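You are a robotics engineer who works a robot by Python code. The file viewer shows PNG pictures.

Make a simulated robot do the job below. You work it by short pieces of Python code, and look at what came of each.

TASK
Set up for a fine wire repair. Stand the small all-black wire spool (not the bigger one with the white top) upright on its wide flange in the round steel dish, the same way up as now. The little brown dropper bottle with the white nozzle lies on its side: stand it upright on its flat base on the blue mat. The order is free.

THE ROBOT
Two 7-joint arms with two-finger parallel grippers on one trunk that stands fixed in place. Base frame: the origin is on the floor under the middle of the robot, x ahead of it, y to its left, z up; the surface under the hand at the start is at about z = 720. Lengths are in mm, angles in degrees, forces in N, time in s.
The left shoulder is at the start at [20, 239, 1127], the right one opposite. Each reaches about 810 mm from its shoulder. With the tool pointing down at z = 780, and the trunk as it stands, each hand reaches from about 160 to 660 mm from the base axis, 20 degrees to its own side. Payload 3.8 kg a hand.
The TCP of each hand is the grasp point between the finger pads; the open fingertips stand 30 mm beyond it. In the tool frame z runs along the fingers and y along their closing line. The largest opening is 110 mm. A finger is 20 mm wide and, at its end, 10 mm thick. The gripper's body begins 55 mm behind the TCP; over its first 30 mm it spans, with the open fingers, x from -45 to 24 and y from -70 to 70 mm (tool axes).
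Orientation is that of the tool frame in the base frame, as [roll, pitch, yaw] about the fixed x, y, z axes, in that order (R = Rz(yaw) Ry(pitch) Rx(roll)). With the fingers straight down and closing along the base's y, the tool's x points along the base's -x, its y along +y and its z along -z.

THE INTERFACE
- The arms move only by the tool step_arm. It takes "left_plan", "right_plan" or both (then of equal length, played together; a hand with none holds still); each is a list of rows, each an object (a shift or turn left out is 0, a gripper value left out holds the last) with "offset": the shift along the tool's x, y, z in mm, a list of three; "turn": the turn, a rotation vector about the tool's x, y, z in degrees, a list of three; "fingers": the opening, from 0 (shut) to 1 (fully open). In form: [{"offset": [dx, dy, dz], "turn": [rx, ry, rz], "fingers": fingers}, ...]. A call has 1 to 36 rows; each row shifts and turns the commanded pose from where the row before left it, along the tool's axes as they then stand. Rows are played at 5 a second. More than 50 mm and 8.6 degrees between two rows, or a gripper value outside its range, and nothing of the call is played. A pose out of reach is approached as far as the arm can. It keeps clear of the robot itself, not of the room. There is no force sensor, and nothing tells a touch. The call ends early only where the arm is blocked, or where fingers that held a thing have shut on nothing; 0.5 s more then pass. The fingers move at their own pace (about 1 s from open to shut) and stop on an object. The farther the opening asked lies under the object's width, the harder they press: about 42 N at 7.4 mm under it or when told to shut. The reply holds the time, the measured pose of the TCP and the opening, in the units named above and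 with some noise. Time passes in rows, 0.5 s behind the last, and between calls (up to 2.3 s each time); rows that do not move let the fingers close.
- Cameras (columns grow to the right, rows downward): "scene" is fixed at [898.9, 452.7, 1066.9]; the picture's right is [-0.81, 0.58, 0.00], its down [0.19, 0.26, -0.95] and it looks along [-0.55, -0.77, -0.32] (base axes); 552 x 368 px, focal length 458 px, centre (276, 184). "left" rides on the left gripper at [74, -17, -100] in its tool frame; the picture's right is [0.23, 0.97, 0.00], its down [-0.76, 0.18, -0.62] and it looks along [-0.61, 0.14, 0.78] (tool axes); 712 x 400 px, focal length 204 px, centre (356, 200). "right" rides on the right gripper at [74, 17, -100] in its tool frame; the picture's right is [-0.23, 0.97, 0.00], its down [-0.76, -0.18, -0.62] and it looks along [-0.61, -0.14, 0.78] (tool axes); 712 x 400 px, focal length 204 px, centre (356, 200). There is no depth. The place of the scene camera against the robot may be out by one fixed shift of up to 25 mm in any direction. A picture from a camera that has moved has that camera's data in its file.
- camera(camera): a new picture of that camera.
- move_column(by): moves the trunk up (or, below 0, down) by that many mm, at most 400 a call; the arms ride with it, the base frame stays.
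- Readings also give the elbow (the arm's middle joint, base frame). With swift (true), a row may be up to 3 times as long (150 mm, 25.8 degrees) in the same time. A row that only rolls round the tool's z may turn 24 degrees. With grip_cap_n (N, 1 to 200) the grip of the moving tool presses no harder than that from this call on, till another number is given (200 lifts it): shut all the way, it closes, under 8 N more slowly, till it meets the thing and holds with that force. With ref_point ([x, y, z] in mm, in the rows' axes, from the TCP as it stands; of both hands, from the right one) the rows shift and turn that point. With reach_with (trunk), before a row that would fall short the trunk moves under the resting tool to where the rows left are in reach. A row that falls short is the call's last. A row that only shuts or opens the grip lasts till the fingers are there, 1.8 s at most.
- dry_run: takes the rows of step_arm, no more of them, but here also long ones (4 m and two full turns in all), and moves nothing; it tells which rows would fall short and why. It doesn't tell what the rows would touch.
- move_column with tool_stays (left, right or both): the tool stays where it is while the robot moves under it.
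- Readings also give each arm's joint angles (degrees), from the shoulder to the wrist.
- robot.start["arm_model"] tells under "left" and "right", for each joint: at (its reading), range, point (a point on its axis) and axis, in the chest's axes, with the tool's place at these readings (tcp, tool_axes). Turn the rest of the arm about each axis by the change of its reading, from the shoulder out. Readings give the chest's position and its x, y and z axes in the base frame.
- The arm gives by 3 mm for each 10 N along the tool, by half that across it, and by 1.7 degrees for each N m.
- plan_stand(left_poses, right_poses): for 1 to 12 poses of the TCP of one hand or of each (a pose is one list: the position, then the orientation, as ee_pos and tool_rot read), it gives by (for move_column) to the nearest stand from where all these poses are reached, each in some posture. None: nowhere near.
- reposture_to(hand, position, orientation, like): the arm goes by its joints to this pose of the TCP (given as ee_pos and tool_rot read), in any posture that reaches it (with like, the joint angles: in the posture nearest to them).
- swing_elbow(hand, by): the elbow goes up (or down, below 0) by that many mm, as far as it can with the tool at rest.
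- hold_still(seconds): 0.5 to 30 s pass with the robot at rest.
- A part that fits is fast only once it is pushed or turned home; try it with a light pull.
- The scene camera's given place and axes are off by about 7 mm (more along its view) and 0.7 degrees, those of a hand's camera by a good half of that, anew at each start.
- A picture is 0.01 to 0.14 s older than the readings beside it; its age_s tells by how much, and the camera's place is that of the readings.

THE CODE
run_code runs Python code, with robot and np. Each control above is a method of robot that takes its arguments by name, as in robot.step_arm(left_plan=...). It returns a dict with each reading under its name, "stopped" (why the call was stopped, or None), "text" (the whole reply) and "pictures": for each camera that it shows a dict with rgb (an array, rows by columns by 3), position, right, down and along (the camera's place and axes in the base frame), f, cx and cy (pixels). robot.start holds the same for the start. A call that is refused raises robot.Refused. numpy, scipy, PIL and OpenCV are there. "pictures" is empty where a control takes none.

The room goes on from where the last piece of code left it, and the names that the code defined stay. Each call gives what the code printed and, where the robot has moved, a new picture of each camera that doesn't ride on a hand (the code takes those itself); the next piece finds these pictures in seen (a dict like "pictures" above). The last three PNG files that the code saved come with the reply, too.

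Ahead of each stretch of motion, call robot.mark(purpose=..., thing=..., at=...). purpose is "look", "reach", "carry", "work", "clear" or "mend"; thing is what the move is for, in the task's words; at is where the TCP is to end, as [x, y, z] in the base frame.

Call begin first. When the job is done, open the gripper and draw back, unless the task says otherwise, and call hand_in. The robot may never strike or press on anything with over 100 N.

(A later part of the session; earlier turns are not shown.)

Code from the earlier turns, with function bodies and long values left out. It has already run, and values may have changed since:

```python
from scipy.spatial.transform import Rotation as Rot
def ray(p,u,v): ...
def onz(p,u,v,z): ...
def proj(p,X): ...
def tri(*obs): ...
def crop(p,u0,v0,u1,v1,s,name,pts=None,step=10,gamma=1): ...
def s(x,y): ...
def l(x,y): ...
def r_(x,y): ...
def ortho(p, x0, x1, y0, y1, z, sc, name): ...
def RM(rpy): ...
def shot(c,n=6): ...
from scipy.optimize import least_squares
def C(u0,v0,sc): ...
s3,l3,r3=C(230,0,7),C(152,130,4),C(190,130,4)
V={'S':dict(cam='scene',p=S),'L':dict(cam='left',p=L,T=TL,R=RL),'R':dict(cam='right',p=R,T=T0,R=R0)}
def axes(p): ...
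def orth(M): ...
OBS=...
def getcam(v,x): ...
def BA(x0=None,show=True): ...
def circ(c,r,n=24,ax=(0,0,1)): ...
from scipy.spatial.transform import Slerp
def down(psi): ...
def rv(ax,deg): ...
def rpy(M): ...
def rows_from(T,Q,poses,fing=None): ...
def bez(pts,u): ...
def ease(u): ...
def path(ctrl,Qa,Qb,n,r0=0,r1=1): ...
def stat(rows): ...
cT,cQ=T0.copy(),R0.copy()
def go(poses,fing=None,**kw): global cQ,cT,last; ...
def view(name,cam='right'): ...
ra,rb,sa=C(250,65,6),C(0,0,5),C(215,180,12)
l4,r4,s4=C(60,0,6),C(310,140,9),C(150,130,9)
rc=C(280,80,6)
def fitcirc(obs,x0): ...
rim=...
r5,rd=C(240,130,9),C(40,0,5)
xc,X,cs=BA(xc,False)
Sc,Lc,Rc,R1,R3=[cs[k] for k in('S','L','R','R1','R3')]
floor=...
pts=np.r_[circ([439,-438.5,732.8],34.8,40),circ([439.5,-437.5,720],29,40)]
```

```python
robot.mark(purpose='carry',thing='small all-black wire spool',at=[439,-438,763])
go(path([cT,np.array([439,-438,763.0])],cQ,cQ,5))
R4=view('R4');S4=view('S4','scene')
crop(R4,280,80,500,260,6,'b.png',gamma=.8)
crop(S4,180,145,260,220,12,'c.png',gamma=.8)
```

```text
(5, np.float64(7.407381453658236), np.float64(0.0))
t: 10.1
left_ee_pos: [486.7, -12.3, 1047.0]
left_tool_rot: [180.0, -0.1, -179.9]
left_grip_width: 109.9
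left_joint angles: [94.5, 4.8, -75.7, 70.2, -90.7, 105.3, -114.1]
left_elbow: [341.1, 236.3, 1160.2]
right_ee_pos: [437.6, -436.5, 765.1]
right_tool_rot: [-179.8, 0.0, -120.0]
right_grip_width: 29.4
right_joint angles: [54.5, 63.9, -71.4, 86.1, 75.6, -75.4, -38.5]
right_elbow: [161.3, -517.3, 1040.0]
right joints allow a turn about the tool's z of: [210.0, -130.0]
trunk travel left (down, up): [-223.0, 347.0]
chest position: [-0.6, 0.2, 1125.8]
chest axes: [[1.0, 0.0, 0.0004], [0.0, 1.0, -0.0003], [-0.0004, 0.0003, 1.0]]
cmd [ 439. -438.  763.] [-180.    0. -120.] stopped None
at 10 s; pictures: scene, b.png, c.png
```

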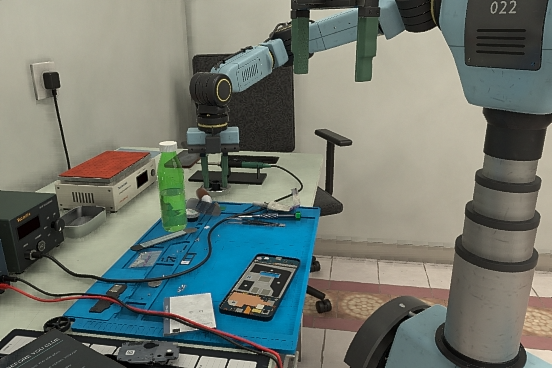

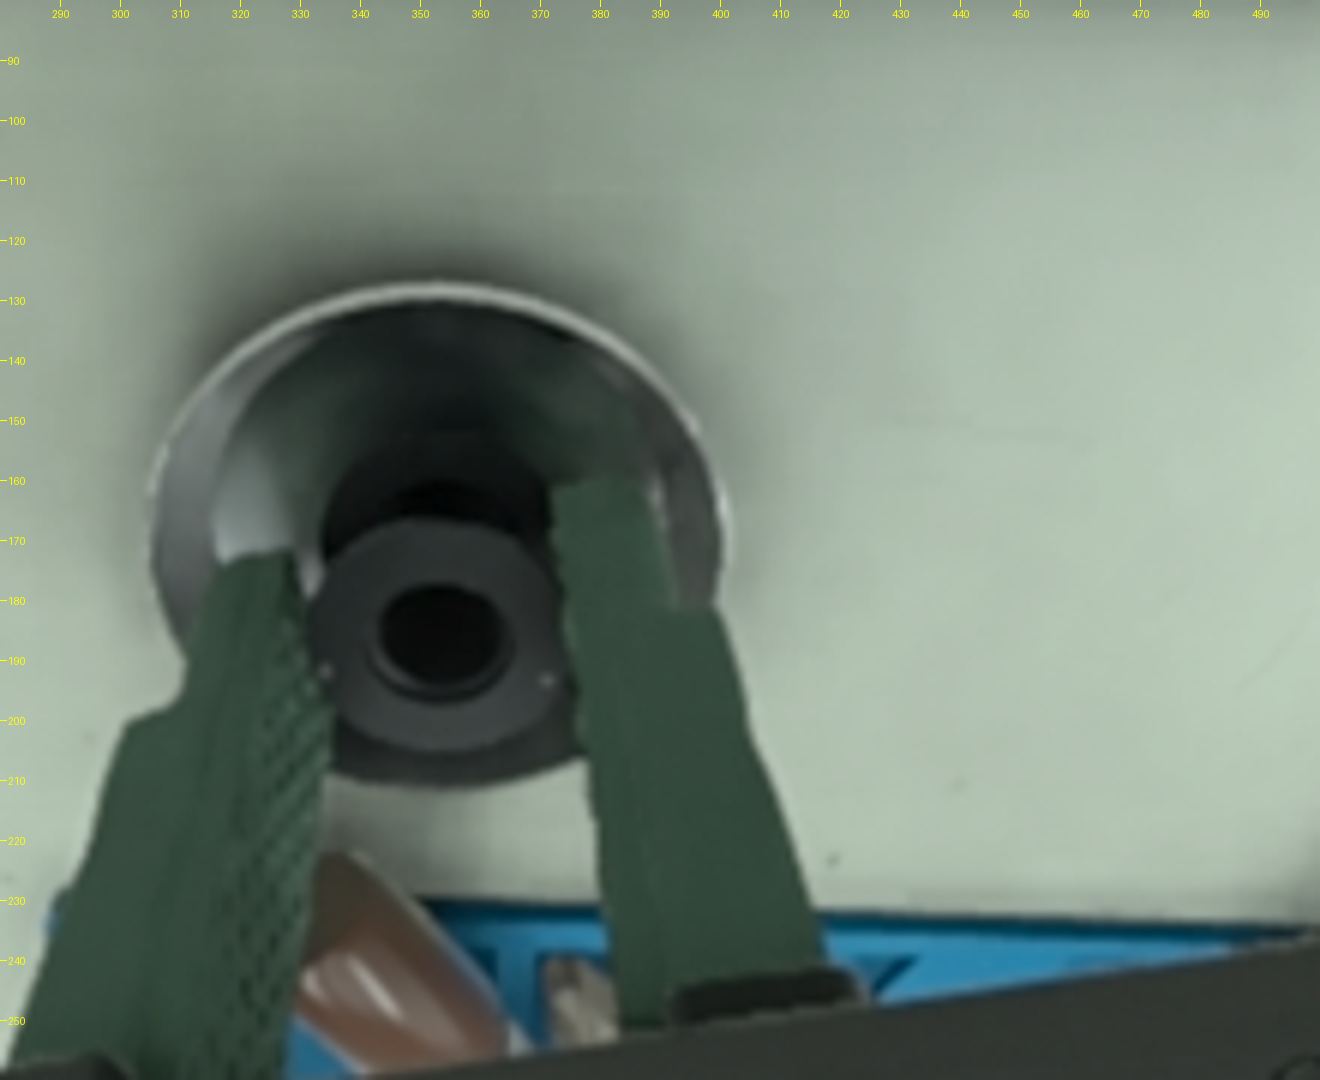

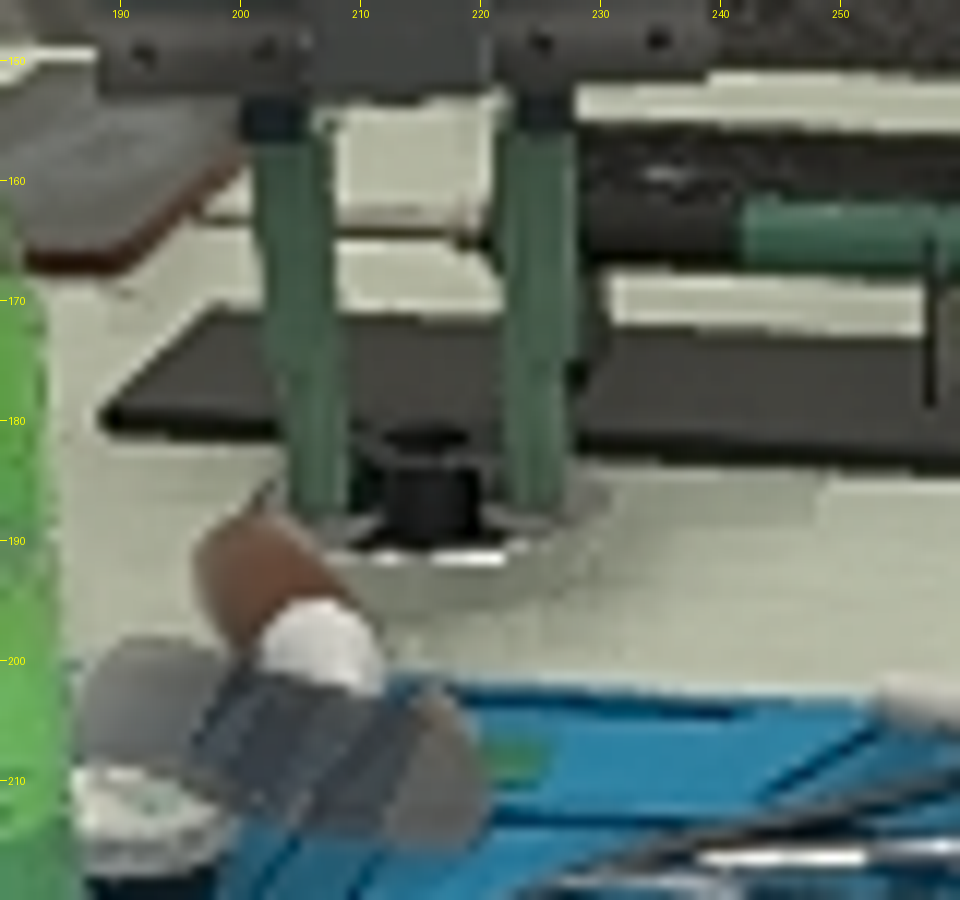

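```python
R4=getcam('R4',xc);R2=getcam('R2',xc);s5=C(190,175,22)
sil=[(R1,rb(*q),1) for q in[(260,124),(400,190),(550,262),(180,287),(300,350),(450,428)]]+\
    [(Lc,l4(*q),.6) for q in[(280,135),(400,181),(290,238),(400,284)]]+\
    [(Rc,r4(*q),.4) for q in[(430,361),(540,357),(430,445),(540,440)]]+\
    [(R3,rc(*q),1) for q in[(380,782),(470,880),(320,915),(390,975)]]+[(R4,rc(*q),1) for q in[(390,882),(480,985),(310,1025),(350,1060)]]+\
    [(Sc,s5(*q),.4) for q in[(360,335),(175,475)]]
def axd(az,el): az,el=np.radians([az,el]);return np.array([np.cos(az)*np.cos(el),np.sin(az)*np.cos(el),np.sin(el)])
def fb(x):
    c=np.array([x[0],-390,x[1]]);a=axd(x[2],x[3]);e=[]
    for p,uv,w in sil:
        o,d=ray(p,*uv);n=np.cross(d,a);n/=np.linalg.norm(n);e.append((abs(n@(o-c))-x[4])*w)
    q=X['nozzle']-c;e+=list((q-a*(a@q))*1.0)
    return e
so=least_squares(fb,[494,738,78,-3,11]);print(so.x,so.fun.round(1))
bc=np.array([so.x[0],-390,so.x[1]]);ba=axd(*so.x[2:4]);br=so.x[4]
print('tip along',(X['nozzle']-bc)@ba)
for nm,uv in(('base',r4(404,402)),('shoulder',r4(570,400)),('capend',r4(640,398))):
    print(nm,(onz(Rc,*uv,738)-bc)@ba)
def bottle_pts(c,a,s0=-23,s1=20): return np.r_[circ(c+a*s0,br,24,a),circ(c+a*s1,br,24,a),[c+a*47.5]]
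pts=bottle_pts(bc,ba)
crop(R1,0,0,280,200,4,'a.png',proj(R1,pts),gamma=.8);crop(R3,300,180,420,270,8,'b.png',proj(R3,pts),gamma=.8);crop(Sc,180,175,240,225,16,'c.png',proj(Sc,pts))
print('film',tri((R1,*rb(1040,507)),(Lc,*l4(688,291)),(Rc,*r4(795,323))),tri((R1,*rb(1135,868)),(Lc,*l4(775,542)),(Sc,*s4(530,652))))
```

```text
[494.3 736.3  79.7  -1.2  11.5] [-0.6  0.2  1.   0.3  1.   1.9 -0.3  0.4 -0.   0.2 -0.8 -1.   0.   0.
 -1.  -0.9 -0.  -0.8  1.7  0.5 -1.4 -1.3  0.3 -0.5  0.4 -0.1  0.3]
tip along 47.671602887970174
base -22.094684677212665
shoulder 19.318151236379705
capend 36.740036623750214
film (array([ 490. , -315.1,  737.3]), [2.0, 1.6, 1.4]) (array([ 536. , -291.4,  761.6]), [5.2, 7.1, 3.1])
at 10 s; pictures: a.png, b.png, c.png
```

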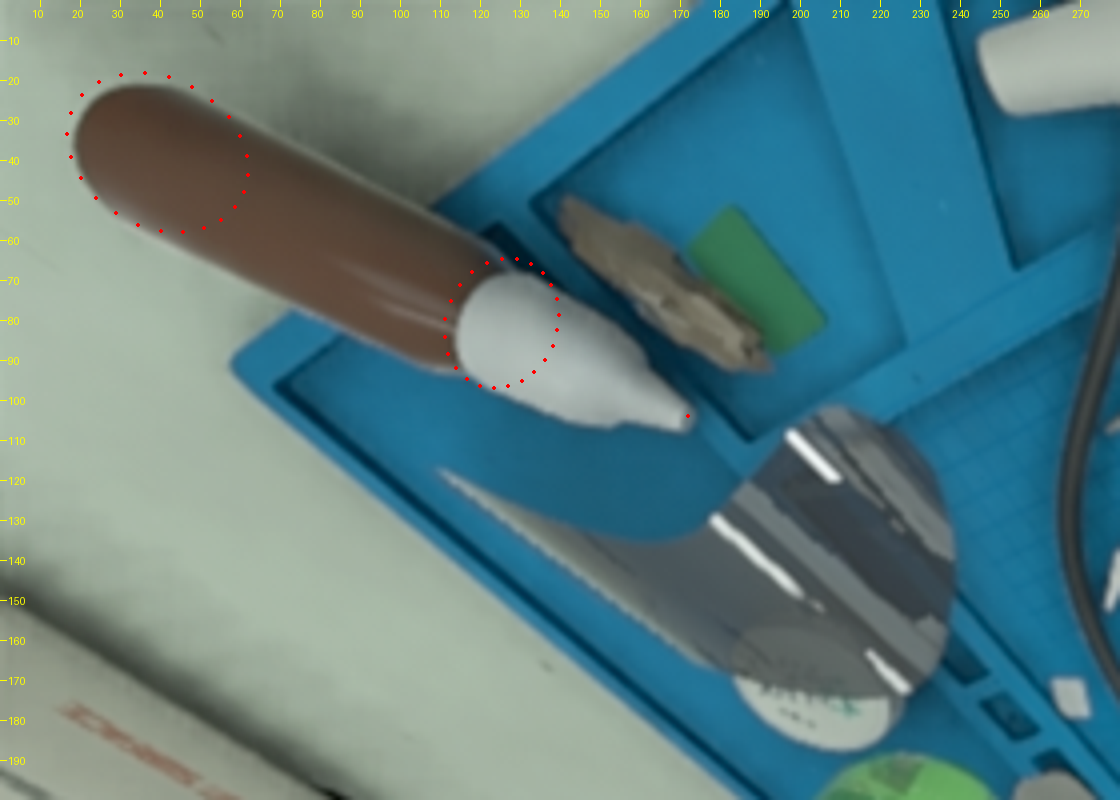

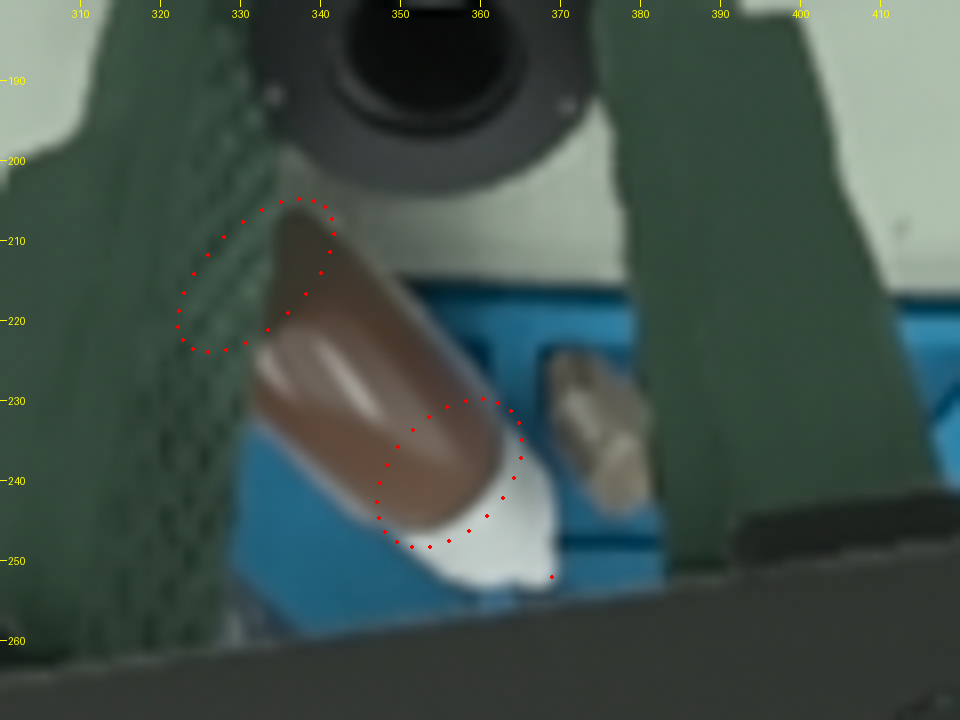

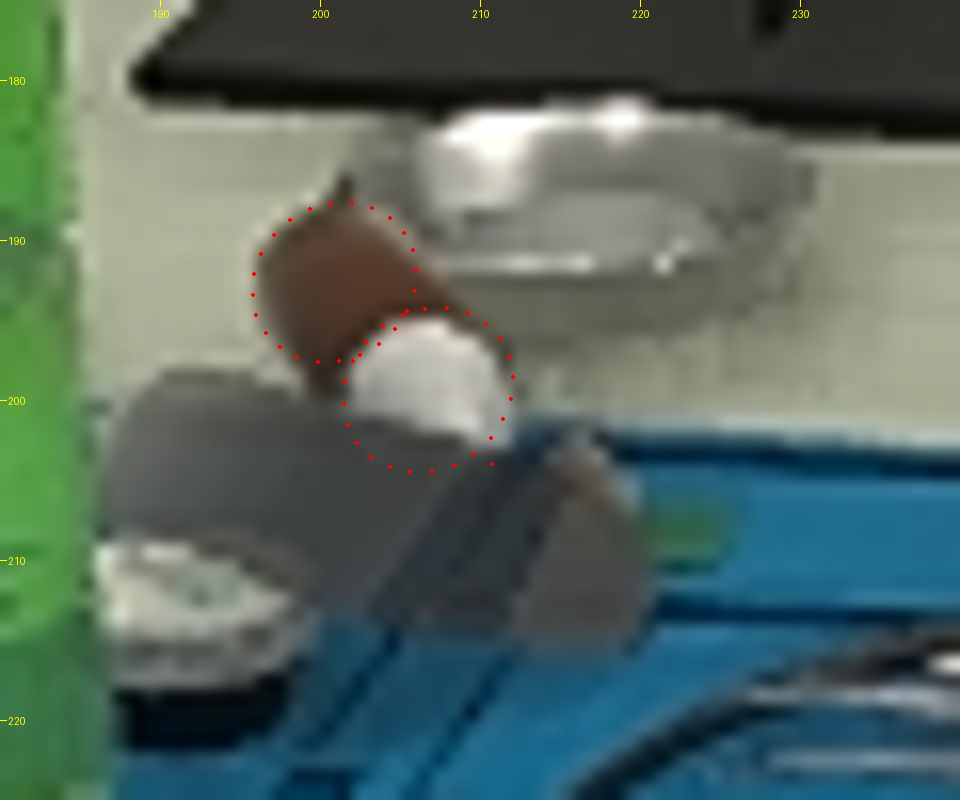

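```python
edge=[rb(*q) for q in[(560,600),(700,715),(850,820),(1000,870),(1135,868),(1180,800),(1195,710),(1160,575),(1100,522)]]
for z in(745,):
    E=np.array([onz(R1,*uv,z) for uv in edge]);print(E)
E2=np.array([onz(R1,*uv,755) for uv in edge]);print(E2)
bot=np.array([onz(R1,*rb(*q),724) for q in[(545,587),(680,655),(820,680),(890,650),(950,570),(1000,520)]]);print(bot)
crop(Sc,180,175,240,225,16,'a.png',proj(Sc,np.r_[E,E2,bot]))
crop(Lc,110,20,220,120,9,'b.png',proj(Lc,np.r_[E,bot]))
crop(Rc,350,160,420,220,14,'c.png',proj(Rc,np.r_[E,bot]))
print('rock top',tri((Sc,180+580/16,175+440/16),(R1,*rb(790,350))))
```

```text
[[ 526.9 -378.9  745. ]
 [ 539.8 -363.8  745. ]
 [ 551.9 -344.6  745. ]
 [ 553.  -321.7  745. ]
 [ 543.6 -299.9  745. ]
 [ 526.7 -293.2  745. ]
 [ 509.2 -291.6  745. ]
 [ 489.6 -297.4  745. ]
 [ 485.2 -305.4  745. ]]
[[ 519.7 -369.2  755. ]
 [ 531.7 -355.2  755. ]
 [ 543.  -337.2  755. ]
 [ 544.1 -315.8  755. ]
 [ 535.3 -295.4  755. ]
 [ 519.5 -289.1  755. ]
 [ 503.2 -287.7  755. ]
 [ 484.8 -293.   755. ]
 [ 480.7 -300.5  755. ]]
[[ 540.4 -400.8  724. ]
 [ 545.3 -382.8  724. ]
 [ 541.1 -361.1  724. ]
 [ 530.5 -349.1  724. ]
 [ 511.9 -338.4  724. ]
 [ 500.4 -330.4  724. ]]
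rock top (array([ 484.4, -353.1,  730.8]), [0.7, 0.7])
at 10 s; pictures: a.png, b.png, c.png
```

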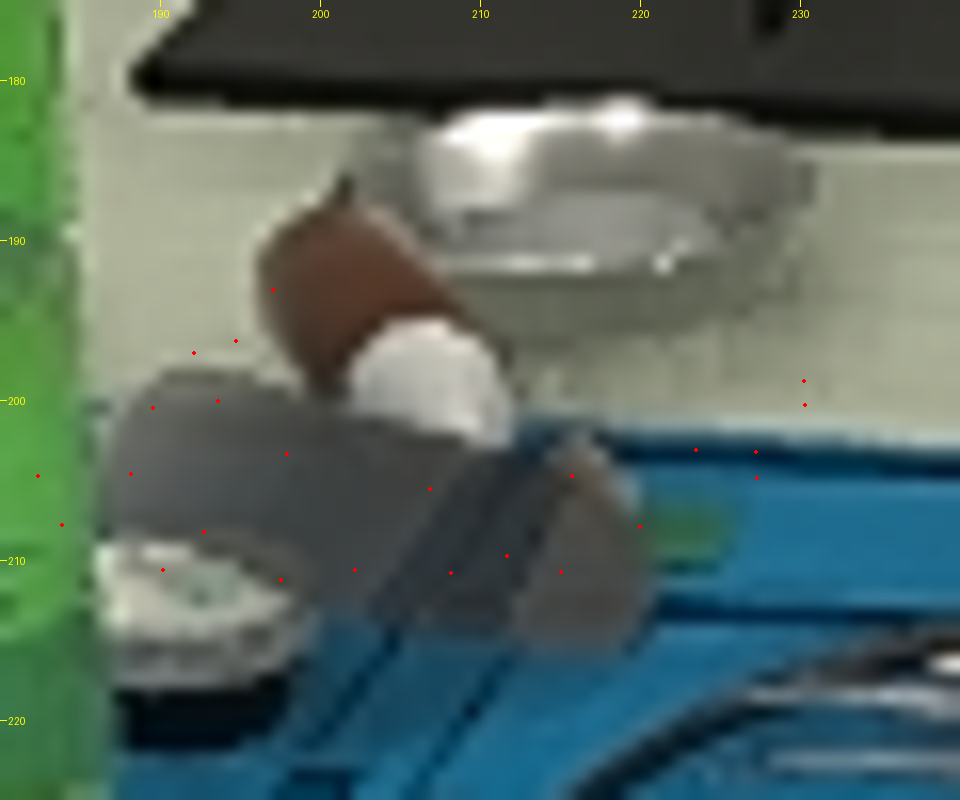

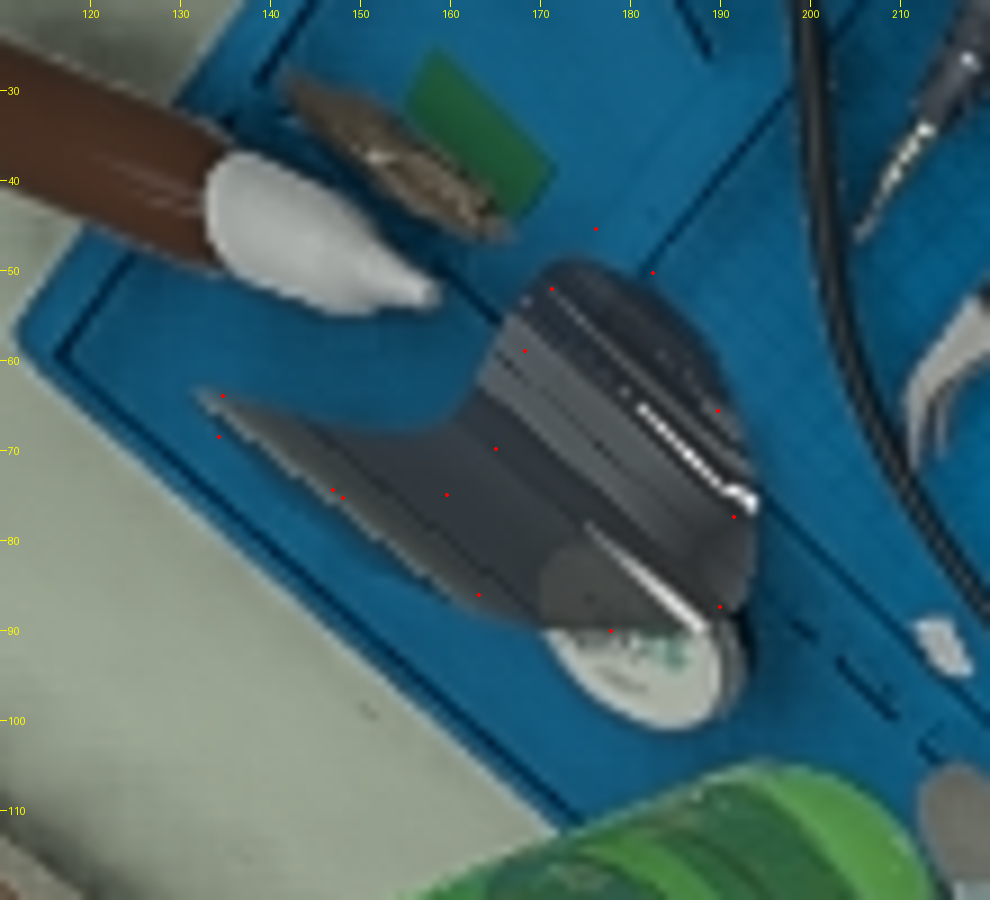

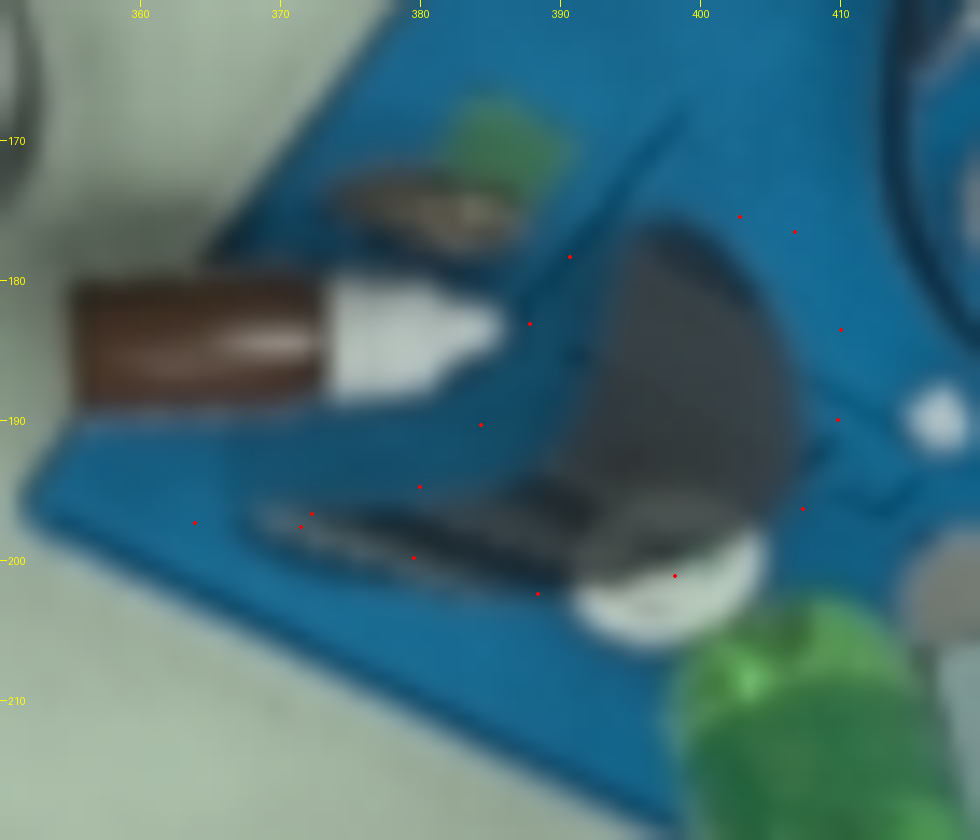

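```python
def grasp_pose(c,az,t=40,roll=5):
    a=axd(az,0);lat=np.array([a[1],-a[0],0]);Rr=rv(a,-roll)
    Q=Rr@rv(lat,-t)@down(az+180)
    return c+Rr@(a*16.6+np.array([0,0,20.6])),Q
Tg,Qg=grasp_pose(bc,79.3);print(Tg,Qg[:,2])
a=axd(79.3,0)
pre=Tg+a*14+[-2.5,0,30]
p0=cT+[-.5,.5,1.5];p1=p0+[0,0,5];p2=p0+[0,0,18]
n=11
sl=Slerp([0,1],Rot.from_matrix([cQ,Qg]))
ctrl=[p2,p2+[0,0,45],pre+[-5,-10,35],pre]
us=[1-(1-i/n)**1.6 for i in range(1,n+1)]
ps=[(bez(ctrl,u),sl(ease((i+1)/n)).as_matrix()) for i,u in enumerate(us)]
for t,q in ps: print(t,t+q@[0,0,30],t+q@[-45,0,-55])
allp=[(p0,cQ),(p0,cQ),(p1,cQ),(p2,cQ)]+ps
d=robot.dry_run(right_plan=rows_from(cT,cQ,allp+[(Tg,Qg)]));print(d['text'],stat(rows_from(cT,cQ,allp)))
assert Qg[0,2]>-0.1 and 'every row' in d['text']
robot.mark(purpose='clear',thing='small all-black wire spool',at=p0.tolist())
go([(p0,cQ),(p0,cQ)],[40/110,40/110])
assert last['right_grip_width']>37
robot.mark(purpose='reach',thing='little brown dropper bottle',at=Tg.round(1).tolist())
go(allp[2:],[40/110]*6+[35/110]*(len(allp)-8))
R5=view('R5');S5=view('S5','scene');L5=view('L5','left')
pts=bottle_pts(bc,ba)
crop(R5,260,70,480,270,6,'a.png',proj(R5,pts),gamma=.8)
crop(S5,130,60,330,240,6,'b.png',gamma=.8)
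crop(L5,0,0,300,200,4,'c.png',gamma=.8)
```

```text
[ 495.6 -373.4  756.8] [-0.1 -0.6 -0.8]
[ 441.4 -433.8  798.6] [ 441.2 -434.3  768.6] [ 463.8 -393.8  852.9]
[ 448.3 -424.7  808.6] [ 447.9 -426.5  778.6] [ 470.5 -382.   860.8]
[ 457.1 -413.   813.5] [ 456.3 -416.8  783.8] [ 478.9 -366.4  862.5]
[ 466.5 -400.7  814.6] [ 465.3 -406.9  785.3] [ 487.5 -349.5  859.2]
[ 475.1 -389.1  812.8] [ 473.6 -397.9  784.2] [ 495.  -333.3  852.2]
[ 482.4 -379.2  809. ] [ 480.6 -390.7  781.4] [ 500.8 -319.2  842.5]
[ 488.  -371.4  804. ] [ 486.1 -385.4  777.6] [ 504.6 -308.   831.6]
[ 491.8 -365.8  798.6] [ 490.  -382.   773.4] [ 506.8 -299.9  820.6]
[ 494.2 -362.3  793.3] [ 492.4 -380.1  769.3] [ 507.5 -294.7  810.7]
[ 495.4 -360.3  789.1] [ 493.7 -379.3  765.9] [ 507.6 -291.8  803.4]
[ 495.7 -359.6  786.8] [ 494.1 -378.9  763.9] [ 507.6 -290.8  800. ]
every row is in reach (15, np.float64(16.782116791394344), np.float64(5.948789330611734))
(2, np.float64(1.6583057619148527), np.float64(0.0))
t: 10.6
left_ee_pos: [487.2, -12.6, 1046.6]
left_tool_rot: [180.0, -0.1, -179.9]
left_grip_width: 109.9
left_joint angles: [94.5, 4.8, -75.7, 70.2, -90.7, 105.3, -114.1]
left_elbow: [341.1, 236.3, 1160.2]
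right_ee_pos: [437.4, -436.2, 763.4]
right_tool_rot: [179.8, -0.1, -119.9]
right_grip_width: 39.1
right_joint angles: [54.5, 63.8, -71.4, 86.0, 75.9, -75.5, -38.7]
right_elbow: [160.5, -513.3, 1036.5]
right joints allow a turn about the tool's z of: [210.0, -130.0]
trunk travel left (down, up): [-223.0, 347.0]
chest position: [-0.1, -0.2, 1125.7]
chest axes: [[1.0, 0.0, -0.0001], [0.0, 1.0, 0.0001], [0.0001, -0.0001, 1.0]]
cmd [ 438.5 -437.5  764.5] [-180.    0. -120.] stopped None
(13, np.float64(16.782116791394344), np.float64(5.948789330611734))
t: 13.5
left_ee_pos: [487.1, -12.5, 1046.8]
left_tool_rot: [180.0, -0.1, -179.9]
left_grip_width: 109.9
left_joint angles: [94.5, 4.9, -75.8, 70.3, -90.7, 105.2, -114.1]
left_elbow: [343.2, 238.9, 1160.7]
right_ee_pos: [494.4, -359.3, 786.6]
right_tool_rot: [-173.5, -39.7, -104.8]
right_grip_width: 36.0
right_joint angles: [67.4, 36.6, -88.7, 76.9, 47.9, -104.1, -34.9]
right_elbow: [277.8, -407.6, 1020.6]
right joints allow a turn about the tool's z of: [220.0, -140.0]
trunk travel left (down, up): [-223.0, 347.0]
chest position: [-0.4, 0.1, 1127.1]
chest axes: [[1.0, 0.0, 0.0], [0.0, 1.0, 0.0], [0.0, 0.0, 1.0]]
cmd [ 495.7 -359.6  786.8] [-173.5  -39.8 -104.9] stopped None
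at 14 s; pictures: scene, a.png, b.png, c.png
```

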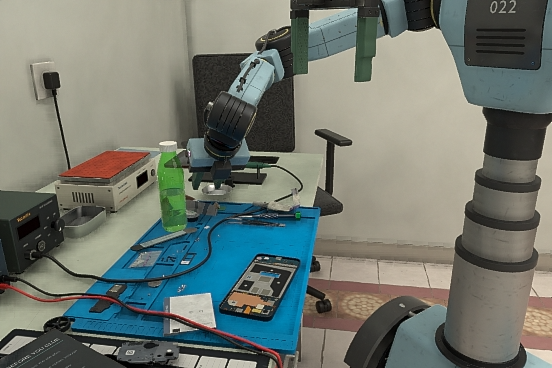

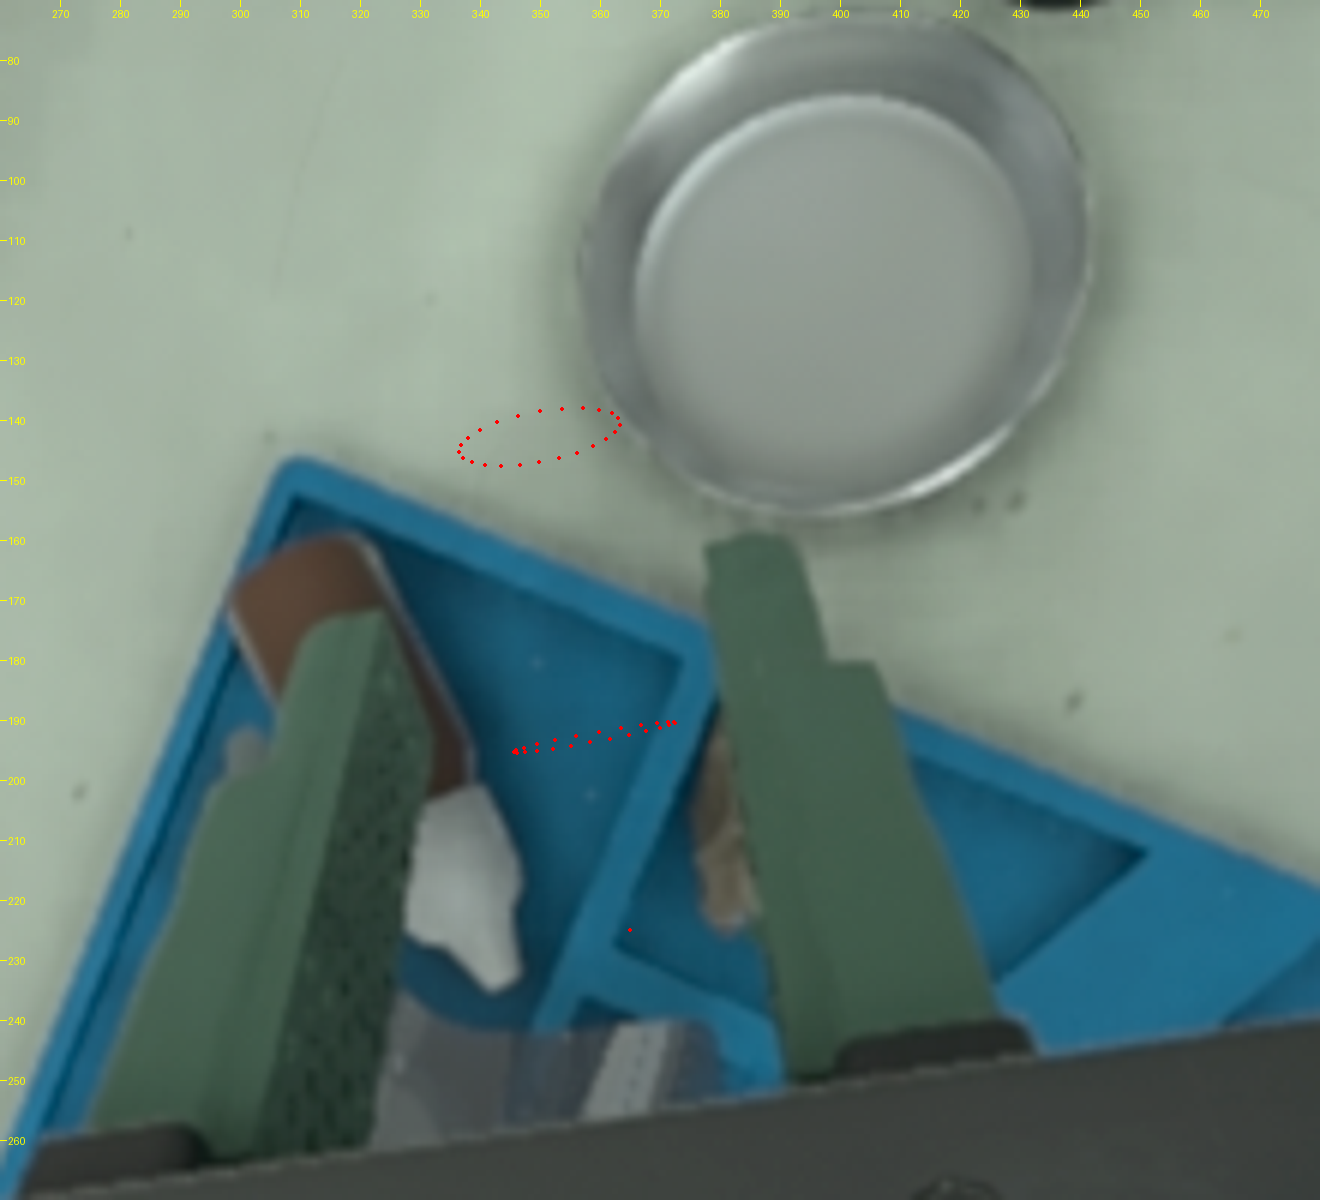

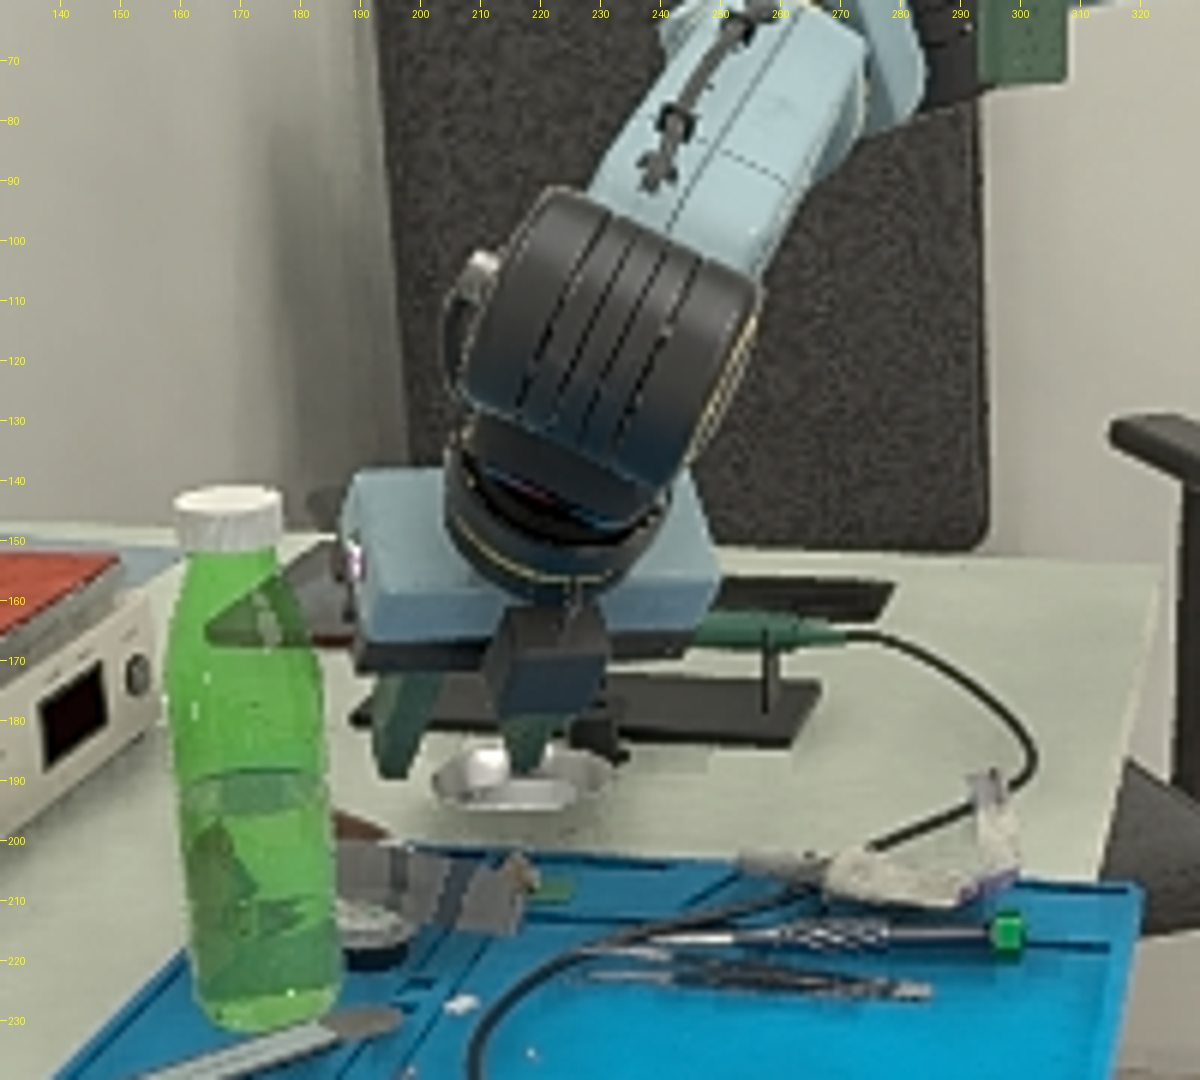

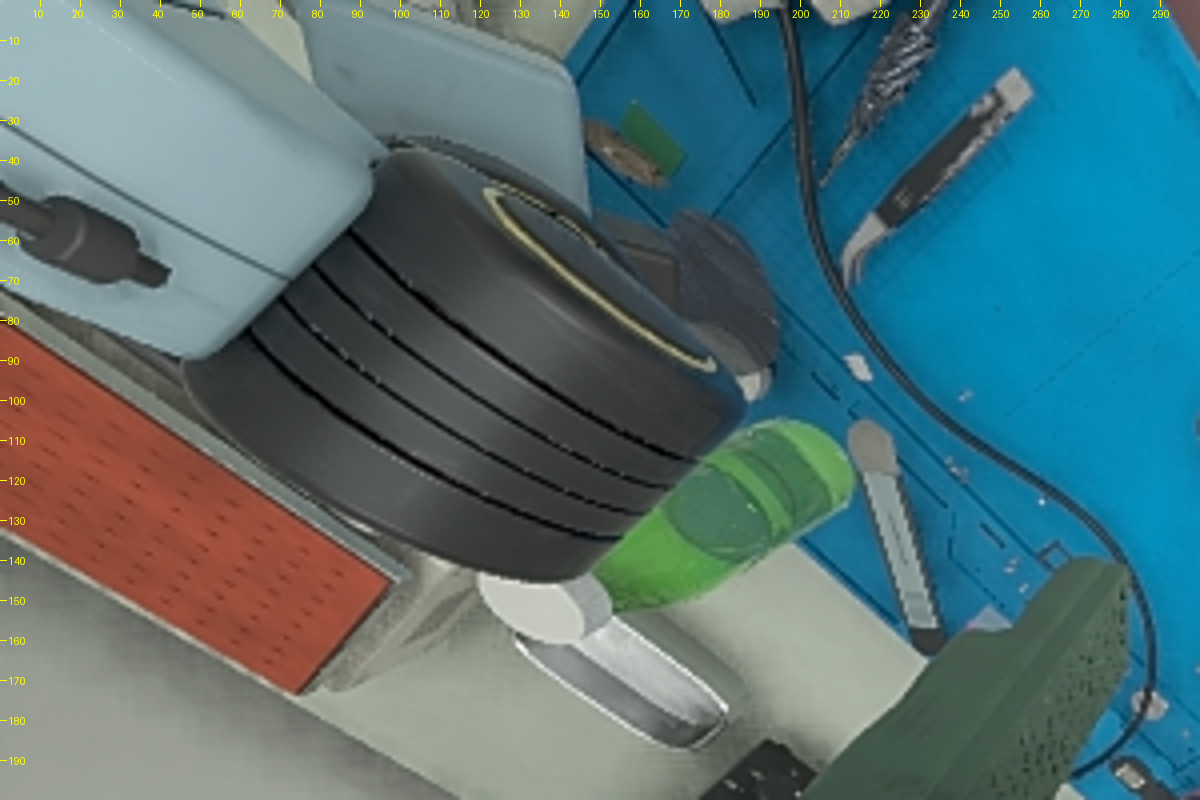

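```python
R5b=view('R5b');S5b=view('S5b','scene')
crop(R5b,0,0,712,330,2,'a.png',step=20,gamma=.8)
crop(R5b,330,0,510,170,7,'b.png',gamma=.6)
crop(S5b,175,160,265,225,14,'c.png',gamma=.7)
```

```text
at 14 s; pictures: a.png, b.png, c.png
```

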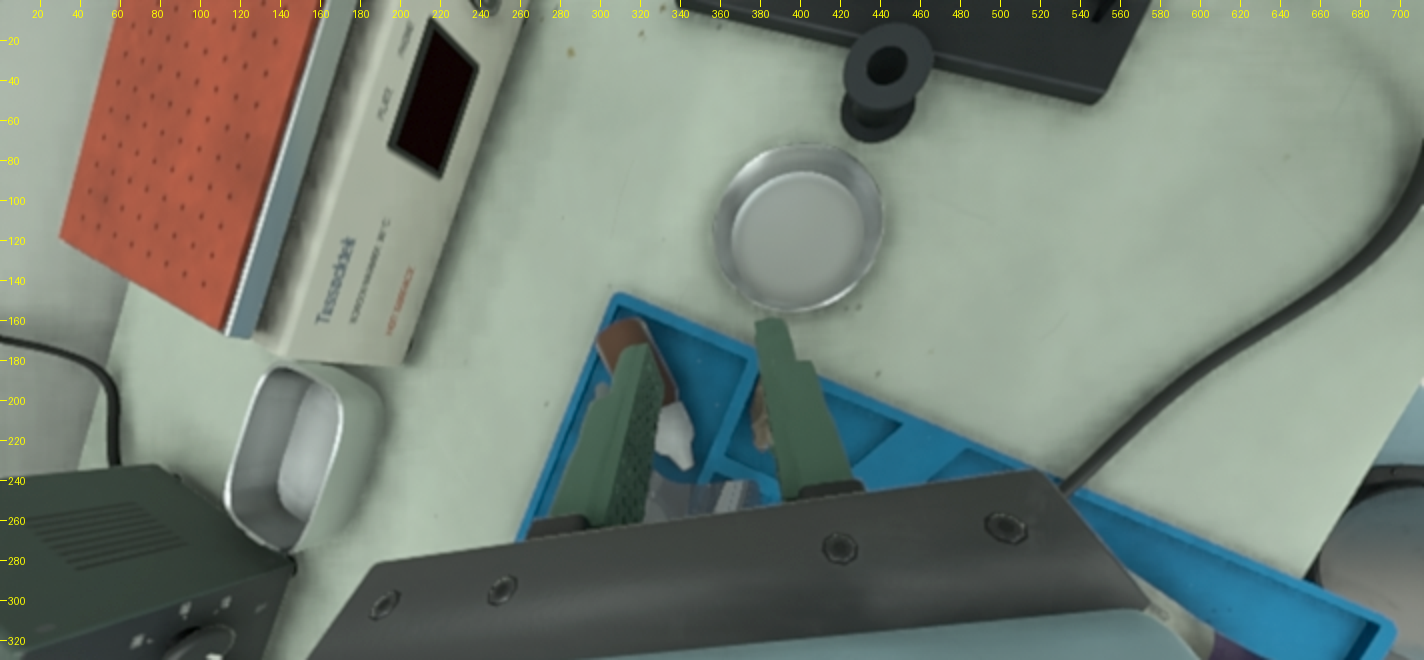

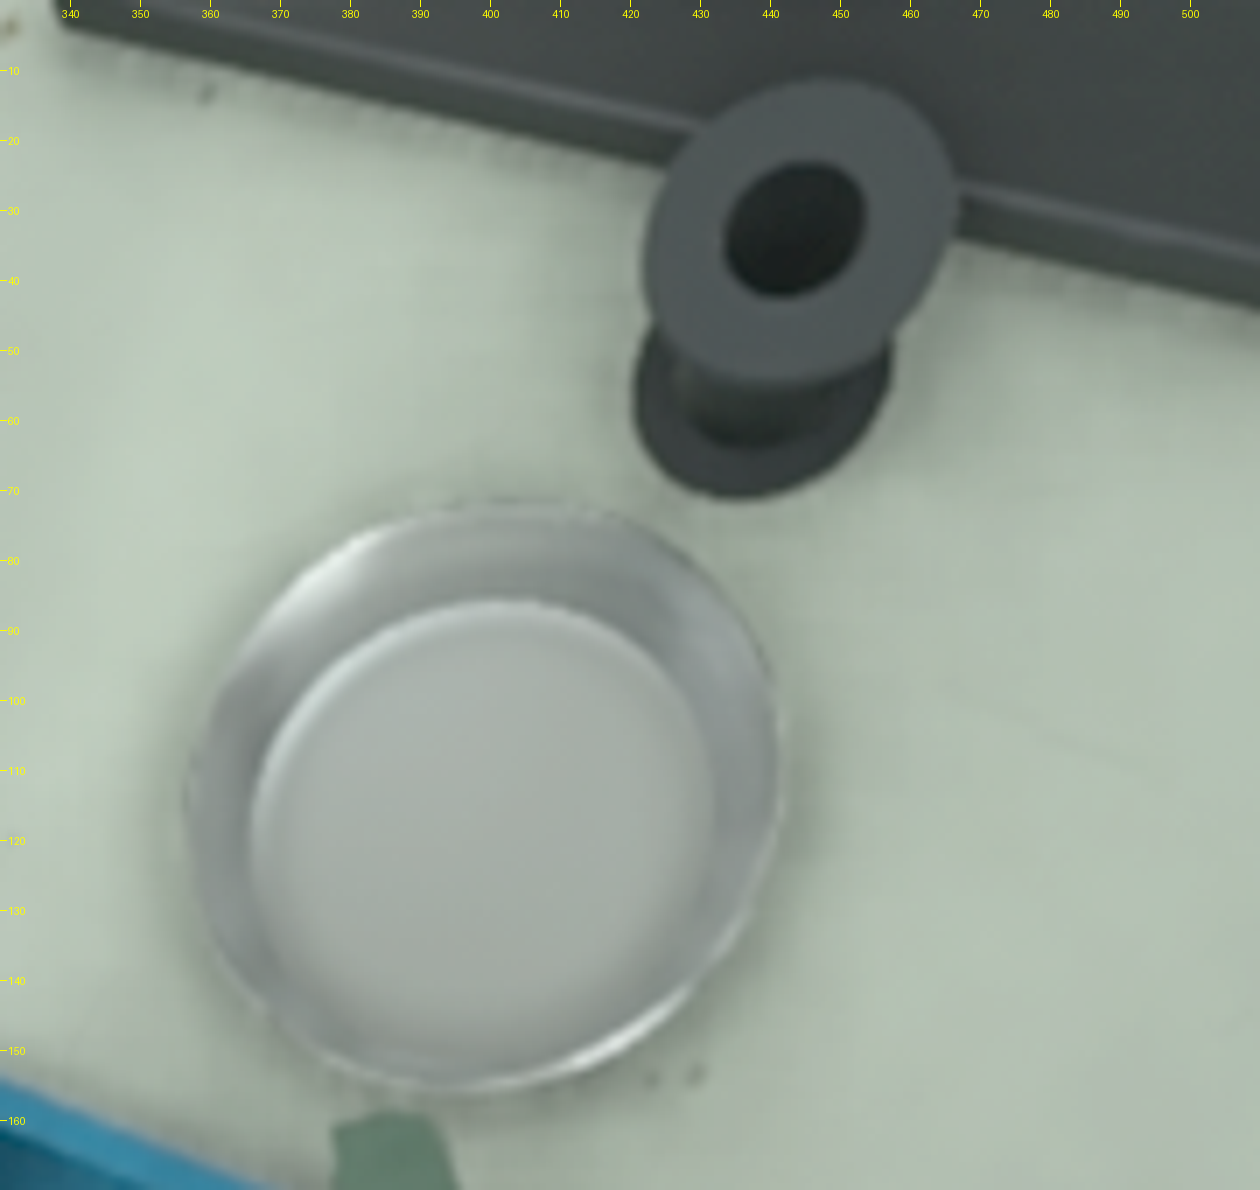

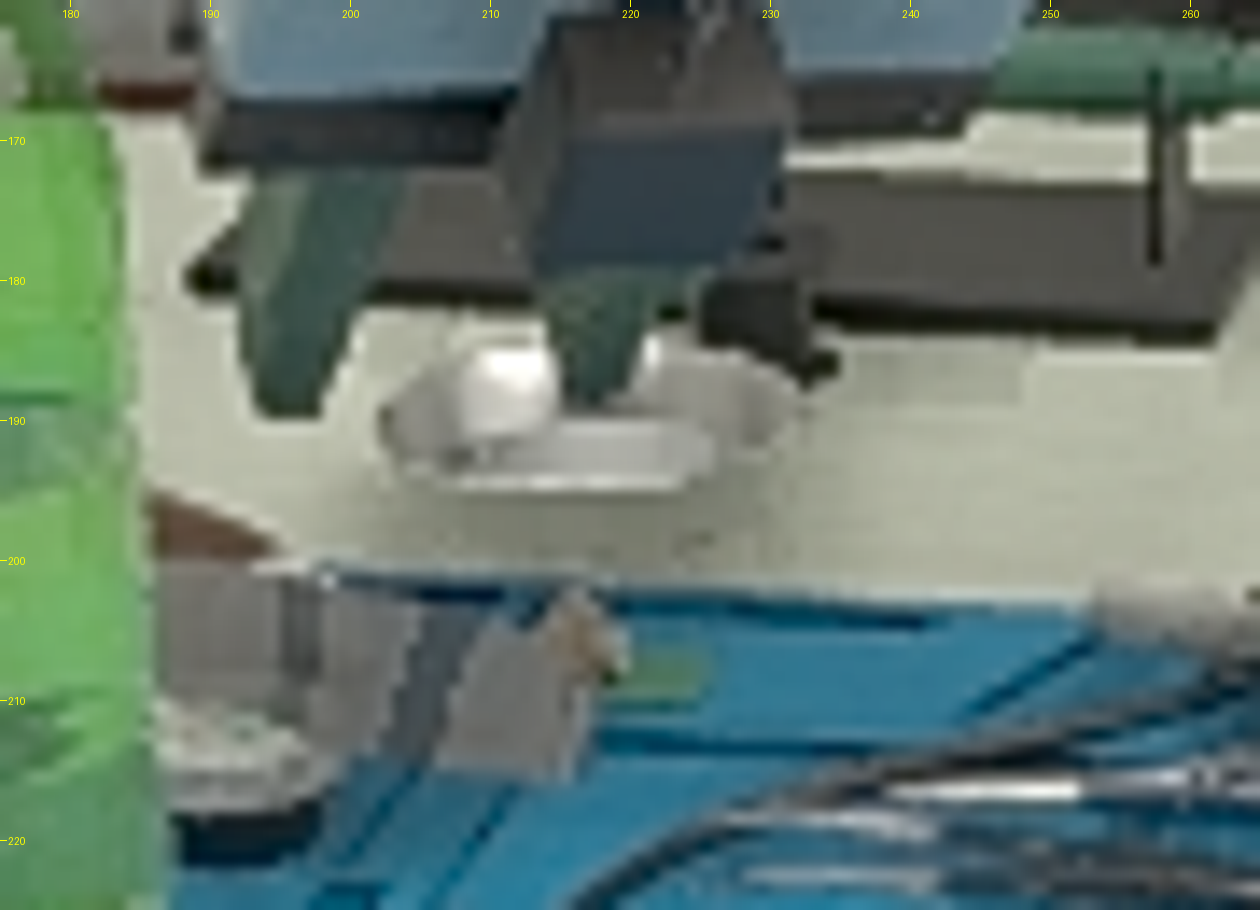

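```python
re,rf,s6=C(330,0,7),C(260,70,6),C(175,160,14)
OBS['cornerA']['R5']=rf(290,452);OBS['cornerB']['R5']=(700,314);OBS['st1']['R5']=(285.5,26);OBS['st2']['R5']=(321,17)
OBS['in1']={'R5':rf(297,497),'R1':rb(341,483),'L':l4(337,357)}
OBS['in2']={'R5':rf(612,945),'R1':rb(938,553)};OBS['in3']={'R5':rf(1150,853),'R3':rc(878,862),'R4':rc(920,958)}
OBS['sp4']={'R5':rf(1074,701),'R3':rc(796,770),'R4':rc(833,860)}
xc,X,cs=BA(xc)
Sc,Lc,Rc,R1,R2,R3,R4,R5=[cs[k] for k in('S','L','R','R1','R2','R3','R4','R5')]
top=[re(*q) for q in[(642,265),(960,205),(830,76),(775,381),(700,125),(900,325),(925,120),(670,340)]]
bot=[re(*q) for q in[(633,405),(740,501),(893,360),(850,450),(665,472),(645,340)]]
rim=[re(*q) for q in[(184,800),(785,760),(520,497),(460,1095),(700,990),(250,630),(700,560),(250,1000)]]
def fc(p,uvs,z):
    Q=np.array([onz(p,*uv,z)[:2] for uv in uvs]);so=least_squares(lambda x:np.linalg.norm(Q-x[:2],axis=1)-x[2],[*Q.mean(0),15]);return so.x,np.abs(so.fun).max().round(1)
print('top',fc(R5,top,741.5),'bot',fc(R5,bot,720.5),'rim',fc(R5,rim,732.5))
crop(Sc,185,150,325,225,9,'a.png',gamma=.7);crop(Rc,250,40,470,200,6,'b.png',gamma=.7)
w=V['R1'];pts=[w['T']+w['R']@np.array(q) for q in[(74,19,-93),(74,17,-100),(90,20,-120)]]
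crop(cs['S1'],210,95,310,175,11,'c.png',proj(cs['S1'],np.array(pts)),gamma=.5)
```

```text
[[2.52, -5.19, 13.47, -0.02, -0.18, 0.2], [-2.66, -2.23, 2.23, 0.47, -0.32, 0.14], [0.81, 2.44, 5.89, 0.53, -0.15, -0.28]] 33.76809309539331
sd [3.7 2.4 2.6 0.2 0.2 0.2 0.7 0.6 0.8 0.2 0.1 0.1 0.5 0.5 0.6 0.1 0.1 0.1
 1.  0.8 1.3]
dot1 [544.2 -66.1 724.1] {'S': [-0.0, 0.1], 'L': [-0.1, -0.1], 'R': [0.1, 0.1]}
dot2 [556.9 -30.8 724. ] {'S': [-0.1, 0.1], 'L': [-0.2, -0.1], 'R': [0.2, -0.0]}
dot3 [599.9 -52.8 724.1] {'S': [-0.1, -0.1], 'L': [0.2, 0.0], 'R': [-0.0, -0.2]}
pink [ 540.  -108.5  725.3] {'S': [-0.2, -0.0], 'L': [0.1, -0.2], 'R': [0.0, 0.1]}
wsq [ 530.4 -100.7  725.8] {'S': [0.1, 0.1], 'L': [-0.1, -0.1], 'R': [0.1, 0.2]}
usb [515.7 -87.  726.6] {'S': [-0.2, -0.0], 'L': [0.1, -0.1], 'R': [0.1, -0.0]}
yel [622.7  11.2 726.1] {'S': [0.1, -0.1], 'L': [0.5, 0.1], 'R': [-0.5, 0.1]}
wbit [ 548.  -273.1  722.2] {'S': [0.1, 0.1], 'L': [0.0, 0.0], 'R': [0.1, 0.2], 'R1': [-0.1, -0.1]}
twz [ 429.7 -194.   723.9] {'S': [0.3, 0.1], 'L': [-0.1, 0.2], 'R': [-0.3, 0.7], 'R1': [0.2, -0.1]}
knife [ 582.3 -271.4  726.2] {'S': [-0.2, -0.2], 'L': [0.1, -0.1], 'R': [-0.0, 0.0], 'R1': [0.1, -0.1]}
speck [ 549.6 -225.8  723.1] {'S': [-0.1, 0.0], 'L': [-0.1, 0.0], 'R': [0.1, -0.1]}
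cornerA [ 530.8 -432.1  725.4] {'L': [0.1, -0.0], 'R': [-0.5, 0.4], 'R1': [-0.2, 0.2], 'R3': [1.6, -0.8], 'R5': [-0.3, 0.4]}
cornerB [ 317.9 -216.8  725.5] {'S': [-1.1, 0.1], 'R': [0.2, 0.4], 'R3': [1.8, -0.4], 'R5': [-0.1, 0.1]}
green [ 388.1 -199.1  731.5] {'S': [0.1, 0.0], 'R': [-0.0, 0.1]}
card [651.4 -63.4 725.3] {'S': [0.0, 0.0], 'L': [-0.0, 0.0]}
qr [785.8  -5.1 726.5] {'S': [0.0, 0.0], 'L': [-0.1, 0.1]}
screw [ 721.6 -115.7  721.9] {'S': [0.1, 0.1], 'L': [-0.2, 0.2]}
sptop [ 487.7 -203.5  743.9] {'S': [0.3, 0.4], 'L': [-0.5, -0.1], 'R1': [0.0, 0.2]}
nozzle [ 502.4 -343.9  736.3] {'L': [0.1, -0.3], 'R': [-0.1, -0.2], 'R1': [-0.1, 0.2]}
gsq [ 478.2 -338.3  722. ] {'R1': [-0.0, 0.2], 'L': [-0.1, -0.2], 'R': [-0.1, -0.7]}
twz2 [ 485.6 -249.6  729. ] {'R1': [-0.3, 0.3], 'L': [-0.4, 0.3], 'R': [0.4, -0.1], 'R2': [0.2, -0.4]}
st1 [ 512.4 -558.3  720.8] {'R': [-0.0, -0.1], 'R3': [0.0, -0.0], 'R5': [-0.1, -0.0]}
st2 [ 476.1 -546.   720.6] {'R': [-0.1, 0.1], 'R3': [0.2, -0.1], 'R5': [-0.3, -0.0]}
stand1 [ 457.7 -547.5  725. ] {'R': [0.4, 0.2], 'R3': [0.0, -0.1], 'S': [-0.1, -0.1]}
rocka [ 476.  -366.6  725. ] {'R1': [-0.1, 0.1], 'L': [0.0, -0.1], 'R': [0.0, -0.7]}
in1 [ 531.5 -424.6  726.4] {'R5': [0.0, 0.0], 'R1': [-0.1, -0.1], 'L': [0.2, 0.1]}
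in2 [ 509.2 -341.3  723.8] {'R5': [-0.2, 0.2], 'R1': [-0.0, -0.2]}
in3 [ 433.8 -329.   726.2] {'R5': [0.1, 0.0], 'R3': [0.5, -0.2], 'R4': [-1.2, 0.2]}
sp4 [ 434.4 -351.7  720.1] {'R5': [0.1, 0.0], 'R3': [0.6, -0.1], 'R4': [-1.4, 0.1]}
[('R', [0.5, -1.5]), ('R', [1.2, -0.5]), ('R', [-1.2, -0.0]), ('R', [-1.2, 1.2]), ('L', [0.4, 0.1]), ('L', [0.4, -0.2]), ('L', [-0.6, 0.0]), ('L', [0.1, 0.3]), ('S', [-0.4, -0.2]), ('S', [-0.0, -0.4]), ('S', [0.7, -0.3]), ('R1', [0.8, -1.1]), ('R1', [1.4, 0.6]), ('R1', [-1.2, -0.4]), ('S', [1.2, -0.4]), ('S', [0.2, -0.8])]
top (array([ 394.1, -458.6,   16. ]), np.float64(0.3)) bot (array([ 394.7, -457.8,   14.8]), np.float64(0.2)) rim (array([ 445.1, -420.4,   35.2]), np.float64(0.6))
at 14 s; pictures: a.png, b.png, c.png
```

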